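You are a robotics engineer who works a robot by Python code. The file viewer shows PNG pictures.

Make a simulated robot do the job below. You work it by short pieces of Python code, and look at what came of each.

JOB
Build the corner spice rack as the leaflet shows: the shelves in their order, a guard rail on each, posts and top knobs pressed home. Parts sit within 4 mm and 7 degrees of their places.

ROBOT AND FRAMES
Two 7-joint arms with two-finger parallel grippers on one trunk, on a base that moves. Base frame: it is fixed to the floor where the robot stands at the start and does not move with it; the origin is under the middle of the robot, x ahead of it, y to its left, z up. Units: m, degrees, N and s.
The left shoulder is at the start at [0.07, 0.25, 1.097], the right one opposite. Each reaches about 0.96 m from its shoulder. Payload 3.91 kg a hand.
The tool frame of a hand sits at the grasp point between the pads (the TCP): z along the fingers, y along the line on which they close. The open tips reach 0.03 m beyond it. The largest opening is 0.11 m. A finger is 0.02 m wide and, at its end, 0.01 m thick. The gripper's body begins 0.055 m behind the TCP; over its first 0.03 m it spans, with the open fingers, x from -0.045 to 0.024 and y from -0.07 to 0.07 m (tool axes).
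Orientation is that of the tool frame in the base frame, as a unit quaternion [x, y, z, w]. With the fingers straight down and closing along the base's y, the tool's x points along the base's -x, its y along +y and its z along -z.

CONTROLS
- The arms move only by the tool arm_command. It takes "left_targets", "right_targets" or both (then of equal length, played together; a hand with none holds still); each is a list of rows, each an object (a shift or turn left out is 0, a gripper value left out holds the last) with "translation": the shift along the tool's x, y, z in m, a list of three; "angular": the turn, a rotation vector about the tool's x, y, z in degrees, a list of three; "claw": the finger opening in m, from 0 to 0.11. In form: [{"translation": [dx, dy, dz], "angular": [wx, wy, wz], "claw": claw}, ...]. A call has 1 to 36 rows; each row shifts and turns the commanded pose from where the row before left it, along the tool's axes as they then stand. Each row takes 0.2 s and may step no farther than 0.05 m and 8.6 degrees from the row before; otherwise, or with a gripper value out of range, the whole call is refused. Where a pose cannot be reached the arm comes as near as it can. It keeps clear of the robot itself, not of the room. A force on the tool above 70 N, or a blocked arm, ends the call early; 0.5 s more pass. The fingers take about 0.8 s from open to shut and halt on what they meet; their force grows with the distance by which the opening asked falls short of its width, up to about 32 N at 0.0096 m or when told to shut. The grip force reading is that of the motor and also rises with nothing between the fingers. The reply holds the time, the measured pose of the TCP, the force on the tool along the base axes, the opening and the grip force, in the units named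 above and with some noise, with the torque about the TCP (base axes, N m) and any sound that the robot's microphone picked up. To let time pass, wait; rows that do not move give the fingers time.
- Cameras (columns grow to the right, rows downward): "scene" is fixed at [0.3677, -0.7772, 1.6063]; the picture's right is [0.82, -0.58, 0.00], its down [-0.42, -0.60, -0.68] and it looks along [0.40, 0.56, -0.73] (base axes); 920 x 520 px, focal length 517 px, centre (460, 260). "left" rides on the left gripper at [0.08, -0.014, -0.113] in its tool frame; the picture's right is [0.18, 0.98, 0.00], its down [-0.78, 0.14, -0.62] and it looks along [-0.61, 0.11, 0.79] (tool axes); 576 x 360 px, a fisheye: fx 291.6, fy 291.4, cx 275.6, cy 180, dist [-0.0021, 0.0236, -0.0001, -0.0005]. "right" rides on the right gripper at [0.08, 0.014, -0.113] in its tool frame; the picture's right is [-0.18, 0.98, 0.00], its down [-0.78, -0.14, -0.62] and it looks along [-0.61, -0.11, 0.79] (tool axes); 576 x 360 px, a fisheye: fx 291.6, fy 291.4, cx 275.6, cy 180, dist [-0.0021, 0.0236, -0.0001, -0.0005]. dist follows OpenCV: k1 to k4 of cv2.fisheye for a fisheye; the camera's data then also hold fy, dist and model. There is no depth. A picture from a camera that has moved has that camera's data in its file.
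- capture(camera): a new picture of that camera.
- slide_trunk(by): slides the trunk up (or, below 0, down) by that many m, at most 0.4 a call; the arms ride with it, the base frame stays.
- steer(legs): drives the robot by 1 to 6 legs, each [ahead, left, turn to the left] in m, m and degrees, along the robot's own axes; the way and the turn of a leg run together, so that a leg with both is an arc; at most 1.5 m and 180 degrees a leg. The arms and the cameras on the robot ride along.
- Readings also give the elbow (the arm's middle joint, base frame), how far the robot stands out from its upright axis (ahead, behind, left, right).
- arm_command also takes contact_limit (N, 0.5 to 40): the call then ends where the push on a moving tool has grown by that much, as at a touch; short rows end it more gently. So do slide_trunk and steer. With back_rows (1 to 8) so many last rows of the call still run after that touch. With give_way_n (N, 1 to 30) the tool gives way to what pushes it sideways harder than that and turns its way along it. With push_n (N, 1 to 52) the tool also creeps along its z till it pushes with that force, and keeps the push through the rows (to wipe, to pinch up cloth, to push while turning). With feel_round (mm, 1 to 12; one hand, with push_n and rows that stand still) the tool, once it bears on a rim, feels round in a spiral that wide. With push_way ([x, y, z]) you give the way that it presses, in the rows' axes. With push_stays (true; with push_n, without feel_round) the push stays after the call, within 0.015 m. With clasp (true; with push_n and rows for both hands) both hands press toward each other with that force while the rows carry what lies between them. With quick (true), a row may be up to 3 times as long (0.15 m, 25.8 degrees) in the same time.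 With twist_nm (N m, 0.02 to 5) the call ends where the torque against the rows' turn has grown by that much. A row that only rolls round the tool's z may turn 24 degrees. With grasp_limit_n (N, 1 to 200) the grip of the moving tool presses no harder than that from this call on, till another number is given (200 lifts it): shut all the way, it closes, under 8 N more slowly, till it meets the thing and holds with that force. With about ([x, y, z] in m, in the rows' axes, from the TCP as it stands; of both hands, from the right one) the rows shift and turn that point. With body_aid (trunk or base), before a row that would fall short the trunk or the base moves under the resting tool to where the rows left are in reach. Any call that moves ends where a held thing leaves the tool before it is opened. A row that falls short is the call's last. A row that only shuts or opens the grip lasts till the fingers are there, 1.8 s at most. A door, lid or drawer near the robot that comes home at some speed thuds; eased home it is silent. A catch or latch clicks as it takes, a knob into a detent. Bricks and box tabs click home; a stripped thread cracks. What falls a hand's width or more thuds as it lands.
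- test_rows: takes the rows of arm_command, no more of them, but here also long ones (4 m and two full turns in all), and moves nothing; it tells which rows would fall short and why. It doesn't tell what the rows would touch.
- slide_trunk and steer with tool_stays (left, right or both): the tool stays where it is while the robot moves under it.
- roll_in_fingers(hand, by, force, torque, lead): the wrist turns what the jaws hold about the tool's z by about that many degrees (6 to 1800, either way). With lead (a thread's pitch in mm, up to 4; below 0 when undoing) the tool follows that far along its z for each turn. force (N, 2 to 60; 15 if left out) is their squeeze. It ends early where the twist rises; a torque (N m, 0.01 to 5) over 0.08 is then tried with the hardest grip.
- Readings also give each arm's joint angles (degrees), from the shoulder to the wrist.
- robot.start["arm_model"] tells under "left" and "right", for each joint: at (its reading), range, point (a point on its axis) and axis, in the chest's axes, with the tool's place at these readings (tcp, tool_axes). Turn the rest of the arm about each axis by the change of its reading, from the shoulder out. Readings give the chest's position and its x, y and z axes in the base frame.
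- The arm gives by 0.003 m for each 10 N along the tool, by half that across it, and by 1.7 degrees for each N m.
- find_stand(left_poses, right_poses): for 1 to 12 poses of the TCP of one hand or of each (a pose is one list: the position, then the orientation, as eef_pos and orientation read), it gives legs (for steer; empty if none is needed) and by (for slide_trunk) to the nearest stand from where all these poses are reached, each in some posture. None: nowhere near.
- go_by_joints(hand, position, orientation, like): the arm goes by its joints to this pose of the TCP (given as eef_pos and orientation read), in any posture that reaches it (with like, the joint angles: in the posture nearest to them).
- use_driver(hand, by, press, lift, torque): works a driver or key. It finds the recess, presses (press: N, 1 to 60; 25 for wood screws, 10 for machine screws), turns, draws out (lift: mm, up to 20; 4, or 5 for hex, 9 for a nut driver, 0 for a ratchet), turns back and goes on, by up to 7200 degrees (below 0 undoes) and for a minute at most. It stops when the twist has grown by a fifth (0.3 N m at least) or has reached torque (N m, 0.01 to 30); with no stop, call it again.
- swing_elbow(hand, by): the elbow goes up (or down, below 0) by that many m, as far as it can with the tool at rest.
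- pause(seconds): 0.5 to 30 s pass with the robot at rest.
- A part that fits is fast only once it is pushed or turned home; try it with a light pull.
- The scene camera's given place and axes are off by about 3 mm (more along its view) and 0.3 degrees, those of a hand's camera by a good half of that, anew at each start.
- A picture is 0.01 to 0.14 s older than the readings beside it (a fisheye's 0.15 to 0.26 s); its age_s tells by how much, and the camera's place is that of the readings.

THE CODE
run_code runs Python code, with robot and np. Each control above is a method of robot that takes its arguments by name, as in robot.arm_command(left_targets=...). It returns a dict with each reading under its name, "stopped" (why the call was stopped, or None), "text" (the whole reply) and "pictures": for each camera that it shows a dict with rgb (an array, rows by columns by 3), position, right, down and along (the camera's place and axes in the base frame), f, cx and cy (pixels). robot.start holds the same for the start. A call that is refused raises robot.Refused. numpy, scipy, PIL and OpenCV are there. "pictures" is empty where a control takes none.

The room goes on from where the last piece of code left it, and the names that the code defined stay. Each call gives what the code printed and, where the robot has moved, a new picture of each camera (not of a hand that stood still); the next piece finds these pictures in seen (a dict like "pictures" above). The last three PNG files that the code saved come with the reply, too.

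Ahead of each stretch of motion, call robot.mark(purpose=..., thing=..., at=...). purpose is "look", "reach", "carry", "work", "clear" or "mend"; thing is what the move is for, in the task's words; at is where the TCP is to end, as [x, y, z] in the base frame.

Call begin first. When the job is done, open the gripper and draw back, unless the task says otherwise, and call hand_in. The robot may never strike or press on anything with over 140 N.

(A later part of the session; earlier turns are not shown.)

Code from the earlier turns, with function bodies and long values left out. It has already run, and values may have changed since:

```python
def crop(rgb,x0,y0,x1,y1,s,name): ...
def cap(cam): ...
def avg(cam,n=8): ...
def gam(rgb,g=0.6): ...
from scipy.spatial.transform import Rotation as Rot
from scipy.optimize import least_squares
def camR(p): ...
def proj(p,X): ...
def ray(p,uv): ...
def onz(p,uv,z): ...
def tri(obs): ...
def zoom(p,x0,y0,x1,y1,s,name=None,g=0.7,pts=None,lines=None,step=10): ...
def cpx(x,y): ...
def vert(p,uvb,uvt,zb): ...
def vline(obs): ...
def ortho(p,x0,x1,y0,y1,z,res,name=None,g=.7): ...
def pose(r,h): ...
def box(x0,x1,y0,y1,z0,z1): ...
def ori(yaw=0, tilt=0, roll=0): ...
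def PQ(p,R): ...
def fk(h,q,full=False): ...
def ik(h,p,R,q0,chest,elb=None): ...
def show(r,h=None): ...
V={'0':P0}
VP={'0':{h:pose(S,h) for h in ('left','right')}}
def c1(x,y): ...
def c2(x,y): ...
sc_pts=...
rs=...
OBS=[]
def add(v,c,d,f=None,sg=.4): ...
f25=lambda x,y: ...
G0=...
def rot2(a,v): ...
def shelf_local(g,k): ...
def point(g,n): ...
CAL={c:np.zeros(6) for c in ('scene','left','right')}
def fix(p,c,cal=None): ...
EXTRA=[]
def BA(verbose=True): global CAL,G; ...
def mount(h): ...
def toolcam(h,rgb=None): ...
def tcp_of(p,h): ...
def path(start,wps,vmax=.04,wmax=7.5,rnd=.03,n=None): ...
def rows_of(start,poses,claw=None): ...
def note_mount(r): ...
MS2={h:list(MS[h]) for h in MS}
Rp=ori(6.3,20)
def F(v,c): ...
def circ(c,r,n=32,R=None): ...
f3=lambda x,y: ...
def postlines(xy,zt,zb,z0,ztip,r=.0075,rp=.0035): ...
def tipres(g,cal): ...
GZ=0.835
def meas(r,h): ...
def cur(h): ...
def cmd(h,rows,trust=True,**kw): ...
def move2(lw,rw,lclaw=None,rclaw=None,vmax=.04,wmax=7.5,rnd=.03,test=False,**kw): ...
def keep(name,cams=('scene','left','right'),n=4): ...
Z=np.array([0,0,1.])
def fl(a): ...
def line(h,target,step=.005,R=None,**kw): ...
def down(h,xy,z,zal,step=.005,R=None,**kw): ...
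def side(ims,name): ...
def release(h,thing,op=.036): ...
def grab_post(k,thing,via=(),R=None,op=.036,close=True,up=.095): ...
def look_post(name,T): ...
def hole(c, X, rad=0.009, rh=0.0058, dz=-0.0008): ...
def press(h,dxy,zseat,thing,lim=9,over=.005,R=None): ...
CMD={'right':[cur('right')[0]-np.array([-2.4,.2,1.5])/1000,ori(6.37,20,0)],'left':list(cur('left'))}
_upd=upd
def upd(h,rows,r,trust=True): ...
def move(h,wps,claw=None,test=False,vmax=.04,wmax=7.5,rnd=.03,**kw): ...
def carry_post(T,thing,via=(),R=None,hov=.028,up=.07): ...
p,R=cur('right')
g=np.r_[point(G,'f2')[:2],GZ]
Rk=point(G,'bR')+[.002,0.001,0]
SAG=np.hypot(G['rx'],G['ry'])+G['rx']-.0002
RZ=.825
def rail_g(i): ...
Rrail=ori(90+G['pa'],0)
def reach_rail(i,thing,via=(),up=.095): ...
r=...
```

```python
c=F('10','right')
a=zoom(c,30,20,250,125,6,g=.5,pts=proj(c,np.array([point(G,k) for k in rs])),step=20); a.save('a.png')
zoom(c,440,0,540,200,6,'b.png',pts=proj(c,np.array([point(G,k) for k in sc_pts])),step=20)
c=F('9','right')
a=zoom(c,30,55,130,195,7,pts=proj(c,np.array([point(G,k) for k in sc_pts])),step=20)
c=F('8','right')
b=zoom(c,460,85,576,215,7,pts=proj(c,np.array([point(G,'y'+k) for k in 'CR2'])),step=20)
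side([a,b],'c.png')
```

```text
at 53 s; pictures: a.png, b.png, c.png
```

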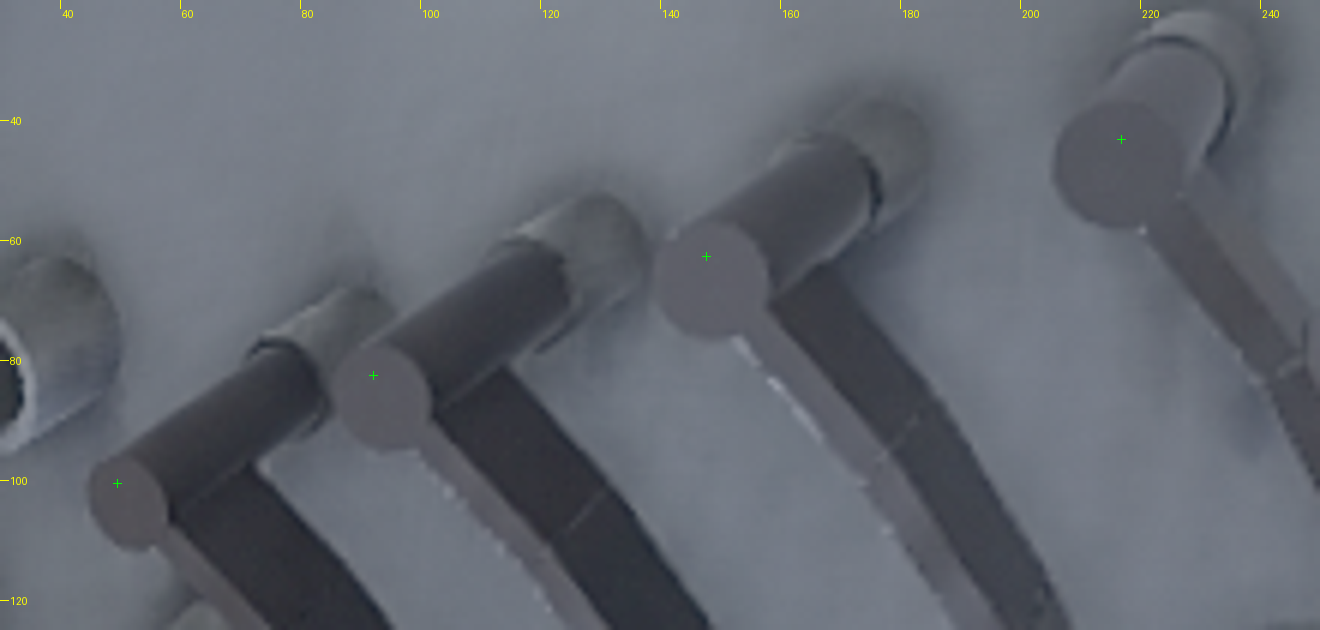

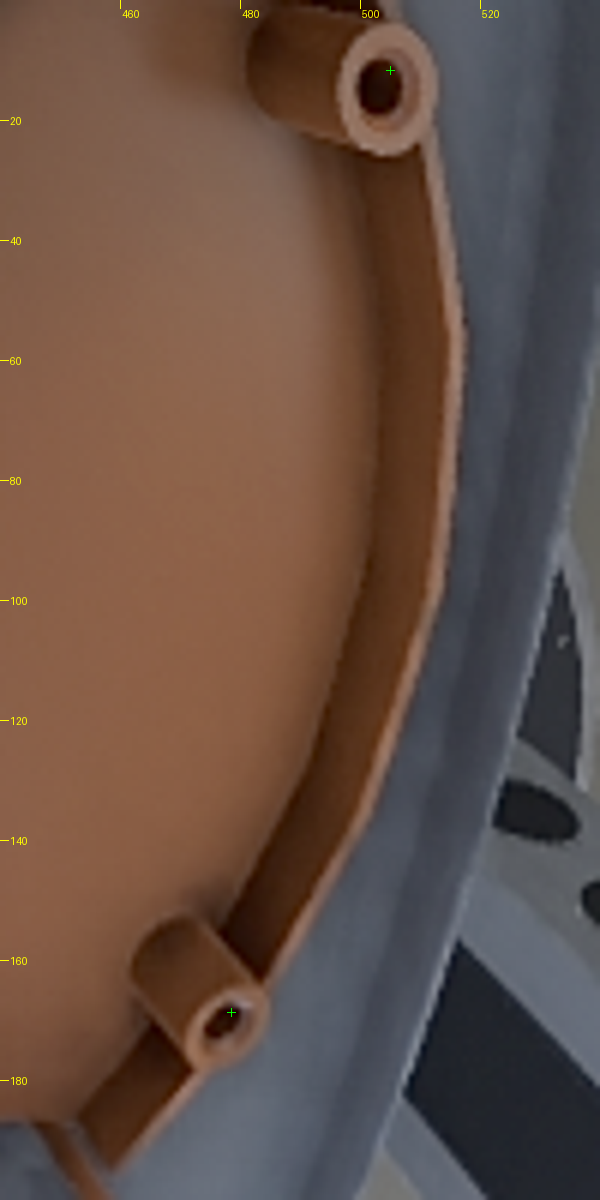

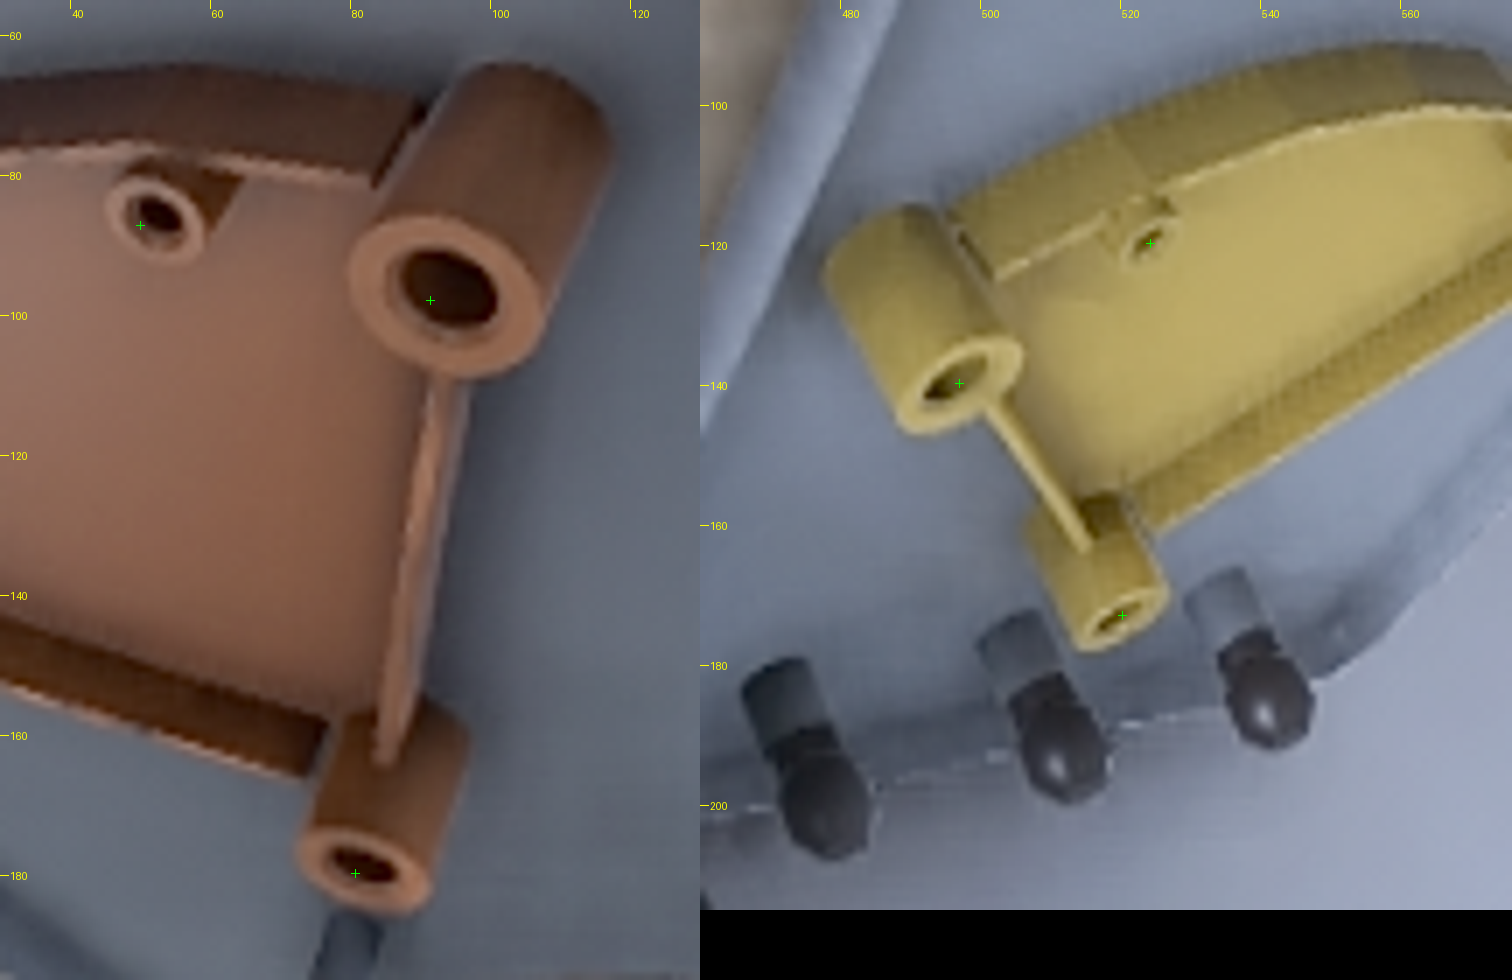

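```python
add('10','right',{'r0R':(1118,164),'r1R':(711,281),'r2R':(383,399),'r3R':(129,503)},lambda x,y:(30+x/6,20+y/6),.4)
add('10','right',{'o2':(387,88),'o1':(227,1025)},lambda x,y:(440+x/6,y/6),.3)
add('10','right',{'oC':(333.9,125.2)},None,.3)
add('9','right',{'oL':(446,296),'o1':(155,220),'oC':(365,870)},lambda x,y:(30+x/7,55+y/7),.3)
add('8','right',{'yR':(958,384),'y2':(1150,243),'yC':(1120,617)},lambda x,y:(460+(x-700)/7,85+y/7),.3)
add('5','right',{'bC':(265.7,64.1)},None,.3)
add('4','right',{'r3R':(170+605/5,30+101/5),'f1t':(170+1088/5,30+790/5)},None,.5)
add('10','scene',{'Al':(152,145),'Ac':(696,281),'Ar':(449,722),'A1':(173,523),'A2':(346,877)},lambda x,y:(345+x/9,215+y/9),.25)
add('3','left',{'Al':(520,521),'Ac':(711,886),'A1':(395,252)},lambda x,y:(210+x/9,50+y/9),.35)
G0.update({k:G[k] for k in G0}); G0.update(Ax=.728,Ay=-.135,Aa=-9.,PL=.076)
_point=point
def point(g,n):
    if n[0]=='A':
        l=shelf_local(g,n[1].upper())
        return np.r_[np.array([g['Ax'],g['Ay']])+rot2(g['Aa'],l),g['zb']+l[2]+(g['PL'] if n[1] in 'lcr' else 0)]
    return _point(g,n)
def BA():
    global G,CAL,DV
    GK=list(G0); cs=['scene','left','right']; grp={}
    for o in OBS: grp.setdefault(o[:2],[]).append(o)
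    hv=[k for k in grp if k[1]!='scene']; n0=len(GK)
    def un(x): return dict(zip(GK,x[:n0])),{c:x[n0+6*i:n0+6*i+6] for i,c in enumerate(cs)},{k:x[n0+18+6*i:n0+24+6*i] for i,k in enumerate(hv)}
    def f(x):
        g,cal,dv=un(x); e=[]
        for k,os_ in grp.items():
            q=fix(V[k[0]][k[1]],k[1],cal)
            if k in dv:
                q['position']=q['position']+dv[k][:3]; q['right'],q['down'],q['along']=(Rot.from_rotvec(dv[k][3:]).as_matrix()@camR(q)).T
            e+=list(((proj(q,np.array([point(g,o[2]) for o in os_]))-np.array([o[3] for o in os_]))/np.array([o[4] for o in os_])[:,None]).ravel())
        for c in cs:
            k=1 if c=='scene' else .6
            e+=list(cal[c][:3]/(np.array([.003,.003,.005])*k))+list(cal[c][3:]/(np.radians(.3)*k))
        for k in hv: e+=list(dv[k][:3]/.0007)+list(dv[k][3:]/np.radians(.07))
        for fn in EXTRA: e+=list(np.atleast_1d(fn(g,cal)))
        return np.array(e)
    s=least_squares(f,np.r_[[G0[k] for k in GK],np.zeros(18+6*len(hv))],x_scale='jac',loss='soft_l1',f_scale=1.5,max_nfev=15)
    G,CAL,DV=un(s.x); sd=np.sqrt(np.diag(np.linalg.pinv(s.jac.T@s.jac)))
    print('rms',np.sqrt(np.mean(s.fun**2)))
    print(', '.join(f'{k}={G[k]:.4f}±{sd[i]:.4f}' for i,k in enumerate(GK)))
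    for i,c in enumerate(cs): print(c,CAL[c][:3]*1000,np.degrees(CAL[c][3:]),'sd',np.round(sd[n0+6*i:][:3]*1000,2),np.round(np.degrees(sd[n0+6*i+3:][:3]),2))
    print({k:np.round(v[:3]*1000,1).tolist() for k,v in DV.items()})
    i=0
    for os_ in grp.values():
        for o in os_:
            e=s.fun[2*i:2*i+2]; i+=1
            if np.abs(e).max()>2.2: print(o[:3],e*o[4])
BA()
print(rail_g(0),cur('right')[0])
for h in MS2: print(h,len(MS2[h]),np.mean([m[0] for m in MS2[h]],0),np.std([m[0] for m in MS2[h]],0),mount(h)[0])
```

```text
rms 0.5708262449431717
bx=0.7275±0.0005, by=-0.1353±0.0004, ba=-8.3102±0.1176, ox=0.7284±0.0005, oy=-0.4344±0.0004, oa=6.3005±0.0882, yx=0.8235±0.0008, yy=0.3239±0.0009, ya=7.6855±0.1557, wx=0.6401±0.0007, wy=0.3115±0.0009, wa=7.6374±0.1536, zb=0.7880±0.0011, zo=0.7925±0.0011, Rs=0.1349±0.0002, rx=-0.1147±0.0002, ry=0.0585±0.0001, rz=-0.0080±0.0002, px=0.9307±0.0009, py=-0.4875±0.0005, pa=6.3278±0.1025, ps=0.0500±0.0002, pd=0.0462±0.0004, pz=0.8678±0.0012, gx=0.7766±0.0005, gy=-0.4290±0.0004, gs=0.0338±0.0001, gz=0.8120±0.0012, tz=0.0271±0.0011, pzt=0.8570±0.0012, Ax=0.7295±0.0005, Ay=-0.1352±0.0006, Aa=-9.2767±0.1748, PL=0.0758±0.0005
scene [-0.2611 -1.032  -0.467 ] [-0.1051  0.0572 -0.0984] sd [1.52 1.71 1.44] [0.09 0.08 0.07]
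left [1.2102 0.3643 0.4234] [ 0.0381 -0.0885  0.1166] sd [0.28 0.75 0.91] [0.09 0.08 0.07]
right [ 2.0478  1.6482 -0.0309] [-0.0956  0.0385  0.0232] sd [0.26 0.75 0.85] [0.09 0.07 0.06]
{('1', 'right'): [0.2, -0.2, 0.9], ('2', 'right'): [0.0, 0.1, -0.8], ('2', 'left'): [0.5, -0.3, -0.7], ('0', 'left'): [-0.3, 0.2, 0.7], ('0', 'right'): [0.3, 0.4, -0.3], ('3', 'right'): [-1.3, 0.5, -0.6], ('3', 'left'): [0.2, 0.2, -0.5], ('10', 'right'): [0.1, -1.4, 0.0], ('9', 'right'): [-0.3, -1.5, 1.0], ('8', 'right'): [0.1, 0.1, 0.1], ('5', 'right'): [-0.1, 0.8, -0.1], ('4', 'right'): [-0.1, 0.2, 0.1]}
[ 0.7628 -0.4305  0.825 ] [ 0.7629 -0.4307  0.8238]
left 3 [ 0.0791 -0.015  -0.1136] [0.001  0.0008 0.0009] [ 0.0796 -0.0144 -0.1133]
right 3 [ 0.0792  0.0135 -0.1134] [0.0008 0.0009 0.0008] [ 0.0796  0.0138 -0.1132]
at 53 s; pictures: none, as the robot has not moved
```

```python
c=F('10','right')
print([onz(c,uv,G['gz']) for uv in [(216.4,47.3),(243.5,81.5),(262.5,117.5)]])
def nudge_close(h,d,op,lo,hi):
    p,R=cur(h); d=np.array(d,float)/1000
    rows=(rows_of((p,R),[(p+d,R)],claw=op) if np.linalg.norm(d)>0 else [])+[{'claw':0.0}]
    r=cmd(h,rows); assert lo<r[h+'_finger_gap']<hi; return r
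r=nudge_close('right',(-.1,1.3,0),.012,.001,.008)
keep('11',('right',)); GRAIL=cur('right')
def rack_pt(k,z=None):
    X=point(G,'A'+k)
    if z is not None: X[2]=z
    return X
def rail_t(z): return np.r_[(rack_pt('1')+rack_pt('2'))[:2]/2+rot2(G['Aa'],(-SAG,0)),z]
def carry_rail(zs,thing,via=(),hov=.022):
    p,R0=CMD['right']; T=rail_t(zs); R=ori(90+G['Aa'],0); print('aim',T)
    robot.mark(purpose='carry',thing=thing,at=fl(T))
    return move('right',[(p+Z*.06,R0)]+list(via)+[(T+Z*(hov+.05),R),(T+Z*hov,R)])
side([zoom(V[k]['right'],190,10,310,220,5,g=.55) for k in ('10','11')],'a.png')
```

```text
[array([ 0.7829, -0.4858,  0.812 ]), array([ 0.773 , -0.4685,  0.812 ]), array([ 0.7662, -0.4496,  0.812 ])]
t 53.8 stopped None chest [0.1708, -0.0724, 1.2248]
  right [ 0.7622 -0.4298  0.8244] yaw/tilt/roll [96.   -0.01 -0.16] F [3.2, 0.2, 0.1] T [-0.01, -0.09, -0.09] gap 0.0037 31.5 q [ 60.  63. -82.  95.  74. -73. -56.] elb [ 0.48 -0.64  1.13]
  >> right joints allow a turn about the tool's z of: [230.0, -110.0]
   est right [ 0.7626 -0.4298  0.8243] innov mm [-0.4 -0.8  1.1] deg [ 0.06 -0.19 -0.09]
   actual-cmd mm [ 0.3 -0.  -0.5]
at 54 s; pictures: scene, right, a.png
```

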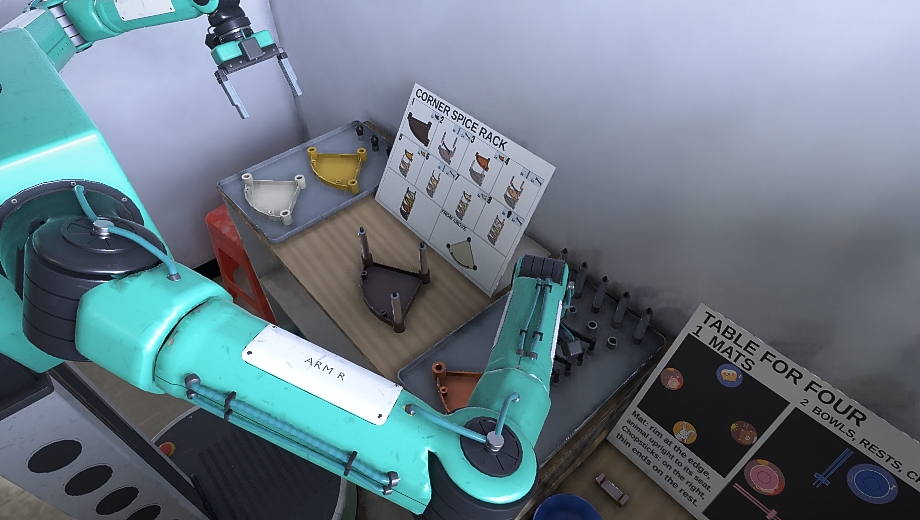

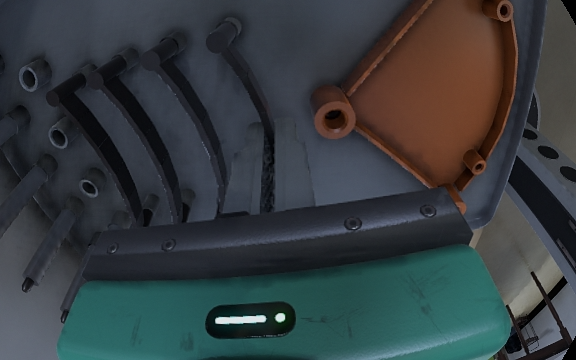

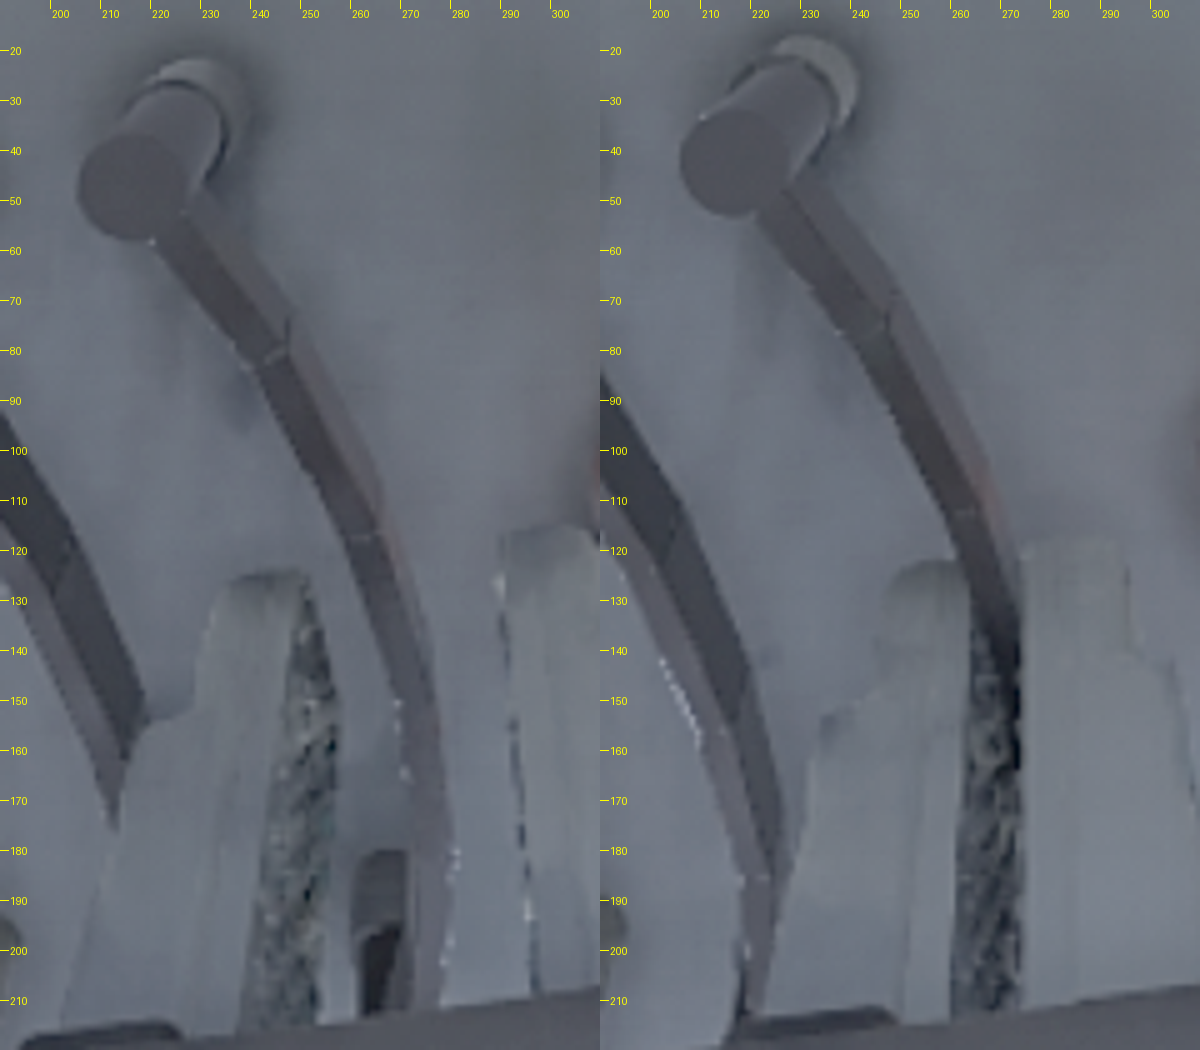

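```python
def carry_rail(zs,thing,via=(),hov=.022,top=.13):
    p,R0=CMD['right']; T=rail_t(zs); R=ori(90+G['Aa'],0); print('aim',T)
    robot.mark(purpose='carry',thing=thing,at=fl(T))
    return move('right',[(p+Z*.06,R0)]+list(via)+[(T+Z*top,R),(T+Z*hov,R)])
r=carry_rail(.824,'first guard rail',via=[((.70,-.32,.955),ori(90,0))])
keep('12'); c=F('12','right'); p,R=cur('right')
Ls=[circ(rack_pt(k),.0068) for k in '12']
zoom(c,190,0,310,220,5,'a.png',g=.55,lines=[proj(c,L) for L in Ls])
zoom(c,195,5,260,70,14,'b.png',g=.55)
c=F('12','left'); zoom(c,200,55,290,145,11,'c.png',lines=[proj(c,[rack_pt(k),rack_pt(k)+Z*.06]) for k in '12'])
```

```text
aim [ 0.6026 -0.1145  0.824 ]
t 58.2 stopped None chest [0.1702, -0.0703, 1.2258]
  right [ 0.6026 -0.1134  0.8469] yaw/tilt/roll [80.76 -0.07 -0.09] F [-1.1, 0.3, -0.6] T [0.01, 0.0, -0.01] gap 0.0037 31.9 q [ 61.  33. -88. 118.  61. -88.  10.] elb [ 0.58 -0.48  1.06]
  >> right joints allow a turn about the tool's z of: [180.0, -190.0]
   est right [ 0.6028 -0.1133  0.847 ] innov mm [-1.7  0.7  2.3] deg [-0.1   0.02  0.3 ]
   actual-cmd mm [0.2 1.1 0.9]
at 58 s; pictures: scene, right, a.png, b.png, c.png
```

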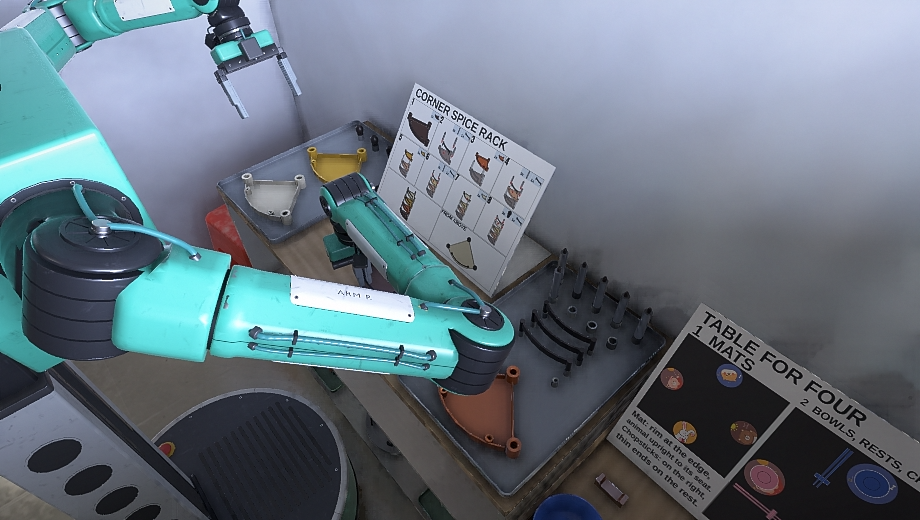

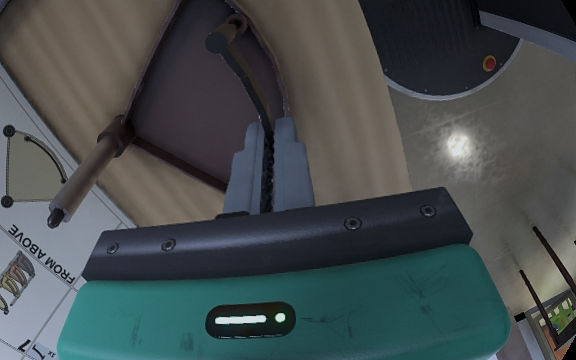

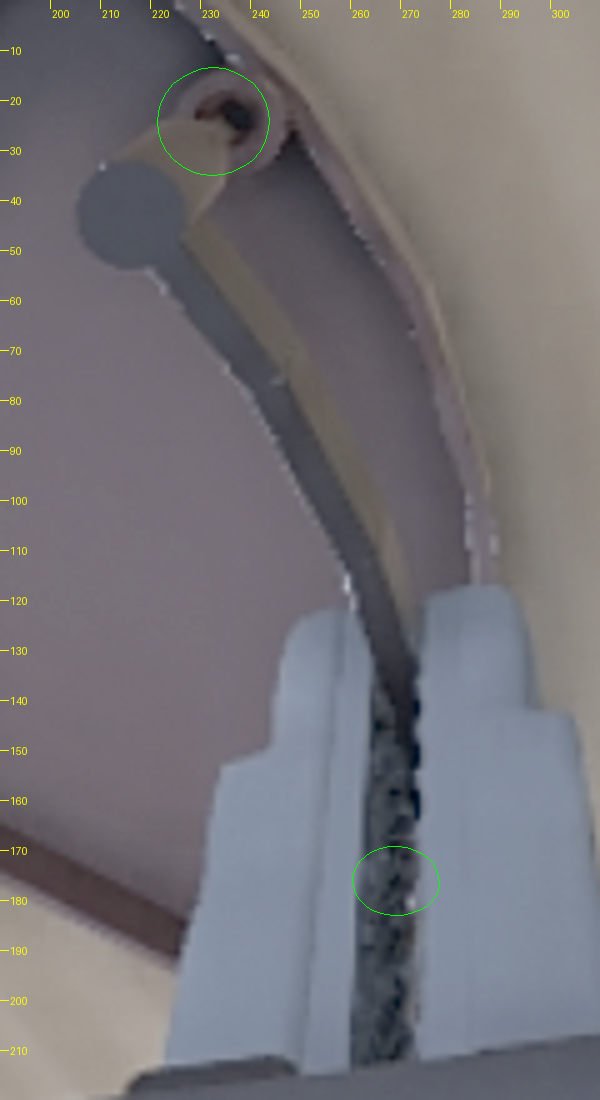

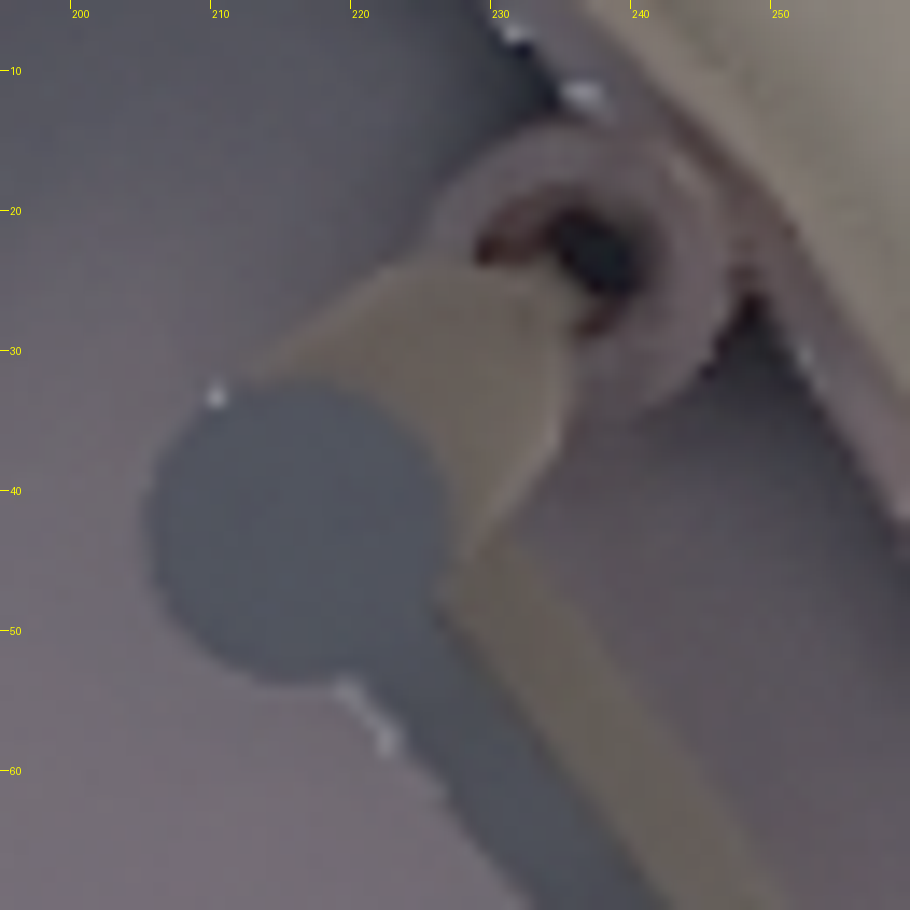

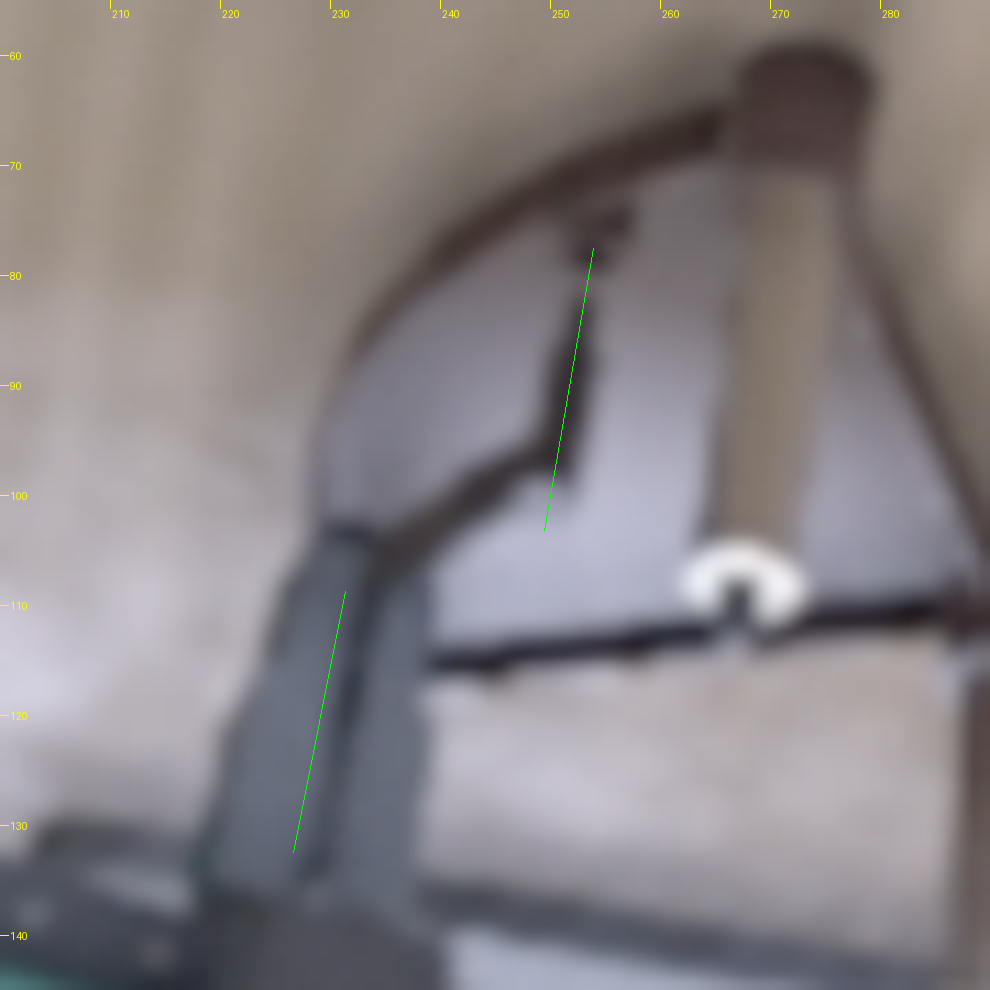

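```python
c=F('12','right')
leg=onz(c,(216.0,43.1),p[2]-.0123); so=onz(c,(236.0,24.4),rack_pt('2')[2]); d=(so-leg)[:2]*1000; print(leg,so,d,R.inv().apply(leg-p))
if np.linalg.norm(d)<2.5:
    dyaw=np.degrees((d[0]-(-.3))/117)
    print(dyaw)
    r=press('right',((d[0]-.3)/2,d[1]),.823,'first guard rail',R=Rot.from_euler('z',dyaw,degrees=True)*R)
    keep('13'); c=F('13','right')
    a=zoom(c,195,5,260,70,12,g=.55)
    c=F('13','left'); b=zoom(c,200,55,290,145,9); side([a,b],'a.png')
```

```text
[ 0.607  -0.1735  0.8347] [ 0.605  -0.1737  0.78  ] [-2.043  -0.1598] [ 0.0587 -0.0139  0.0124]
-0.8535573422644117
t 60.0 stopped stopped in row 6 (right hand): the force on the tool changed by as much as was asked; the commanded pose now lies on the row's line, as far along as the tool got chest [0.1702, -0.0702, 1.2255]
  right [ 0.602  -0.1146  0.8241] yaw/tilt/roll [79.77 -0.23 -0.1 ] F [-0.6, -0.3, 0.1] T [0.0, -0.02, 0.01] gap 0.0037 32.7 q [ 60.  33. -90. 116.  60. -86.  10.] elb [ 0.58 -0.48  1.05]
  >> right joints allow a turn about the tool's z of: [190.0, -200.0] | stopped in row 6 (right hand): the force on the tool changed by as much as was asked; the commanded pose now lies on the row's line, as far along as the tool got
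   est right [ 0.6021 -0.1145  0.8236] innov mm [ 0.5 -1.1  5.6] deg [-0.18  0.07  0.  ]
   actual-cmd mm [ 0.7  0.  -0. ]
no snap
at 60 s; pictures: scene, right, a.png
```

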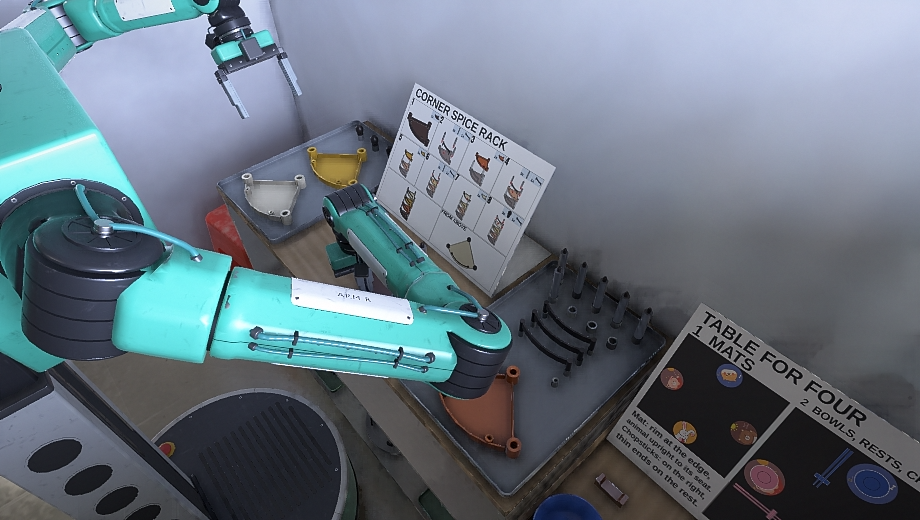

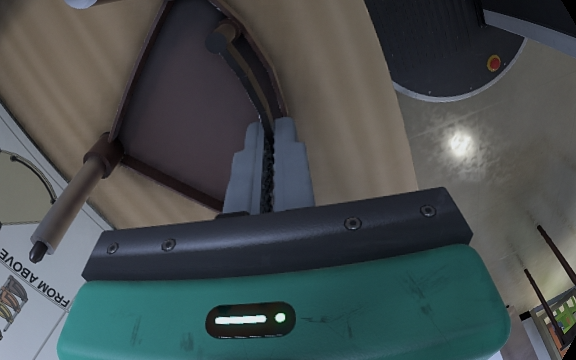

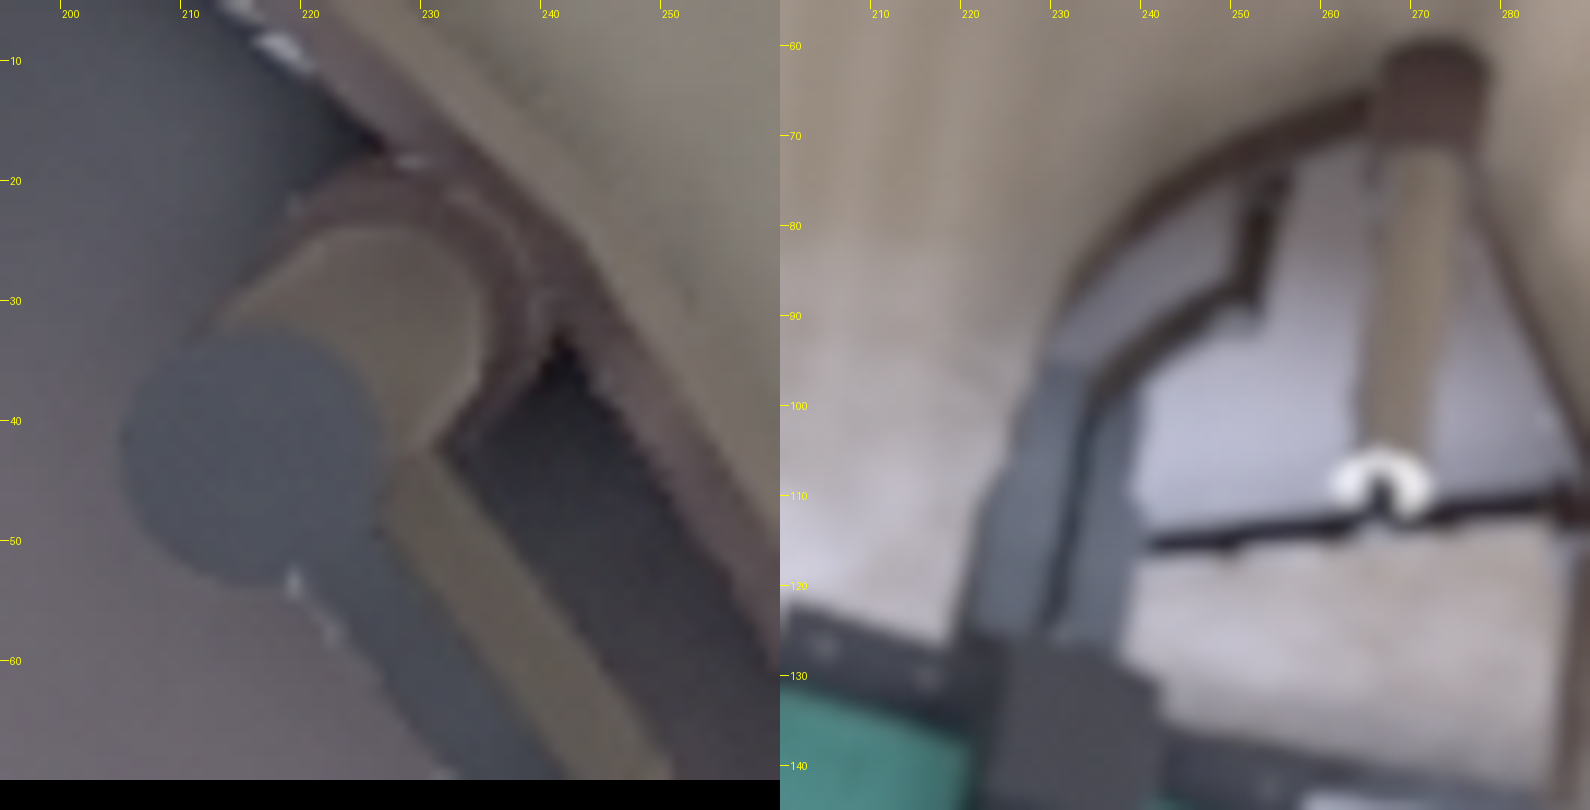

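```python
p,R=cur('right')
r=line('right',p-Z*.0065,step=.002,contact_limit=20)
keep('14',('right',))
side([zoom(V[k]['right'],195,5,260,70,10,g=.55) for k in ('13','14')],'a.png')
```

```text
t 61.0 stopped None chest [0.1687, -0.0714, 1.227]
  right [ 0.6018 -0.1146  0.824 ] yaw/tilt/roll [79.93 -0.22 -0.26] F [-3.4, -3.9, 15.7] T [-0.07, -0.05, 0.0] gap 0.0037 32.2 q [ 59.  33. -90. 116.  59. -86.  10.] elb [ 0.58 -0.48  1.05]
  >> right joints allow a turn about the tool's z of: [190.0, -200.0]
   est right [ 0.602  -0.1144  0.8236] innov mm [-0.1  0.1  6.5] deg [-0.01 -0.17  0.05]
   actual-cmd mm [0.5 0.1 6. ]
at 61 s; pictures: scene, a.png
```

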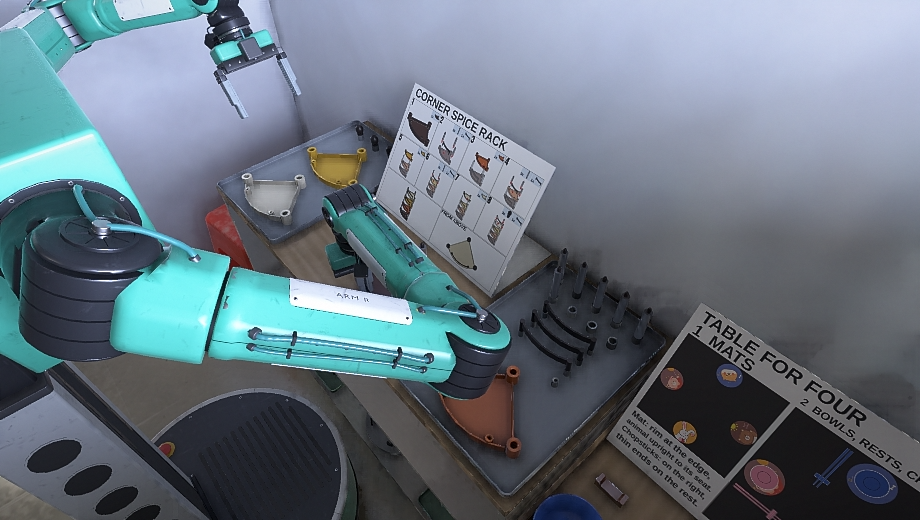

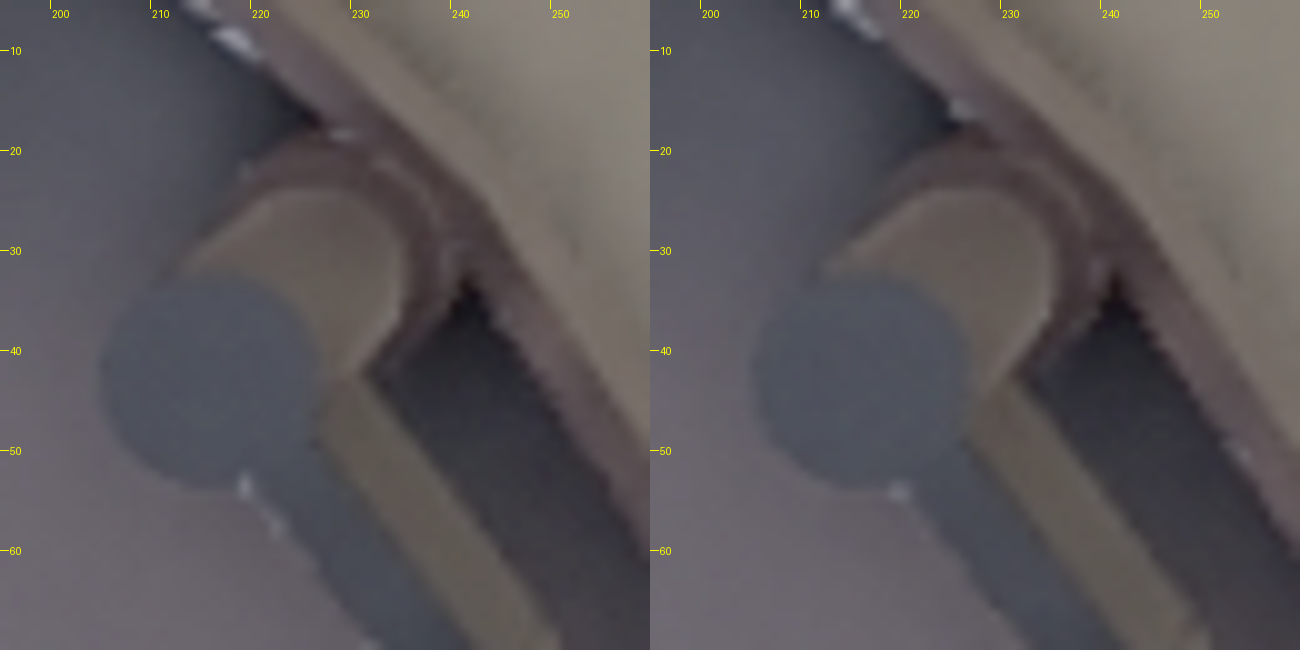

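```python
def FD(v,c):
    q=F(v,c)
    if (v,c) in DV:
        q['position']=q['position']+DV[v,c][:3]; q['right'],q['down'],q['along']=(Rot.from_rotvec(DV[v,c][3:]).as_matrix()@camR(q)).T
    return q
c=FD('10','right'); Ls=[]
for k in ['r1R','r2R','r3R']:
    X=point(G,k); Ls+=[circ(X,.0045),circ(X-Z*.032,.0045)]
zoom(c,30,20,200,125,8,'a.png',g=.5,lines=[proj(c,L) for L in Ls],step=20)
c=F('13','right'); p,R=VP['13']['right']; X=p+R.apply([.0587,-.0139,.0124])
a=zoom(c,195,5,260,70,12,g=.55,lines=[proj(c,L) for L in [circ(X,.0045),circ(X-Z*.032,.0045),circ([X[0],X[1],.780],.0066)]])
c=F('12','right'); p,R=VP['12']['right']; X=p+R.apply([.0587,-.0139,.0124])
b=zoom(c,195,5,260,70,12,g=.55,lines=[proj(c,L) for L in [circ(X,.0045),circ(X-Z*.026,.0045)]])
side([a,b],'b.png')
c=FD('5','right')
zoom(c,0,115,140,290,7,'c.png',g=.55)
```

```text
at 61 s; pictures: a.png, b.png, c.png
```

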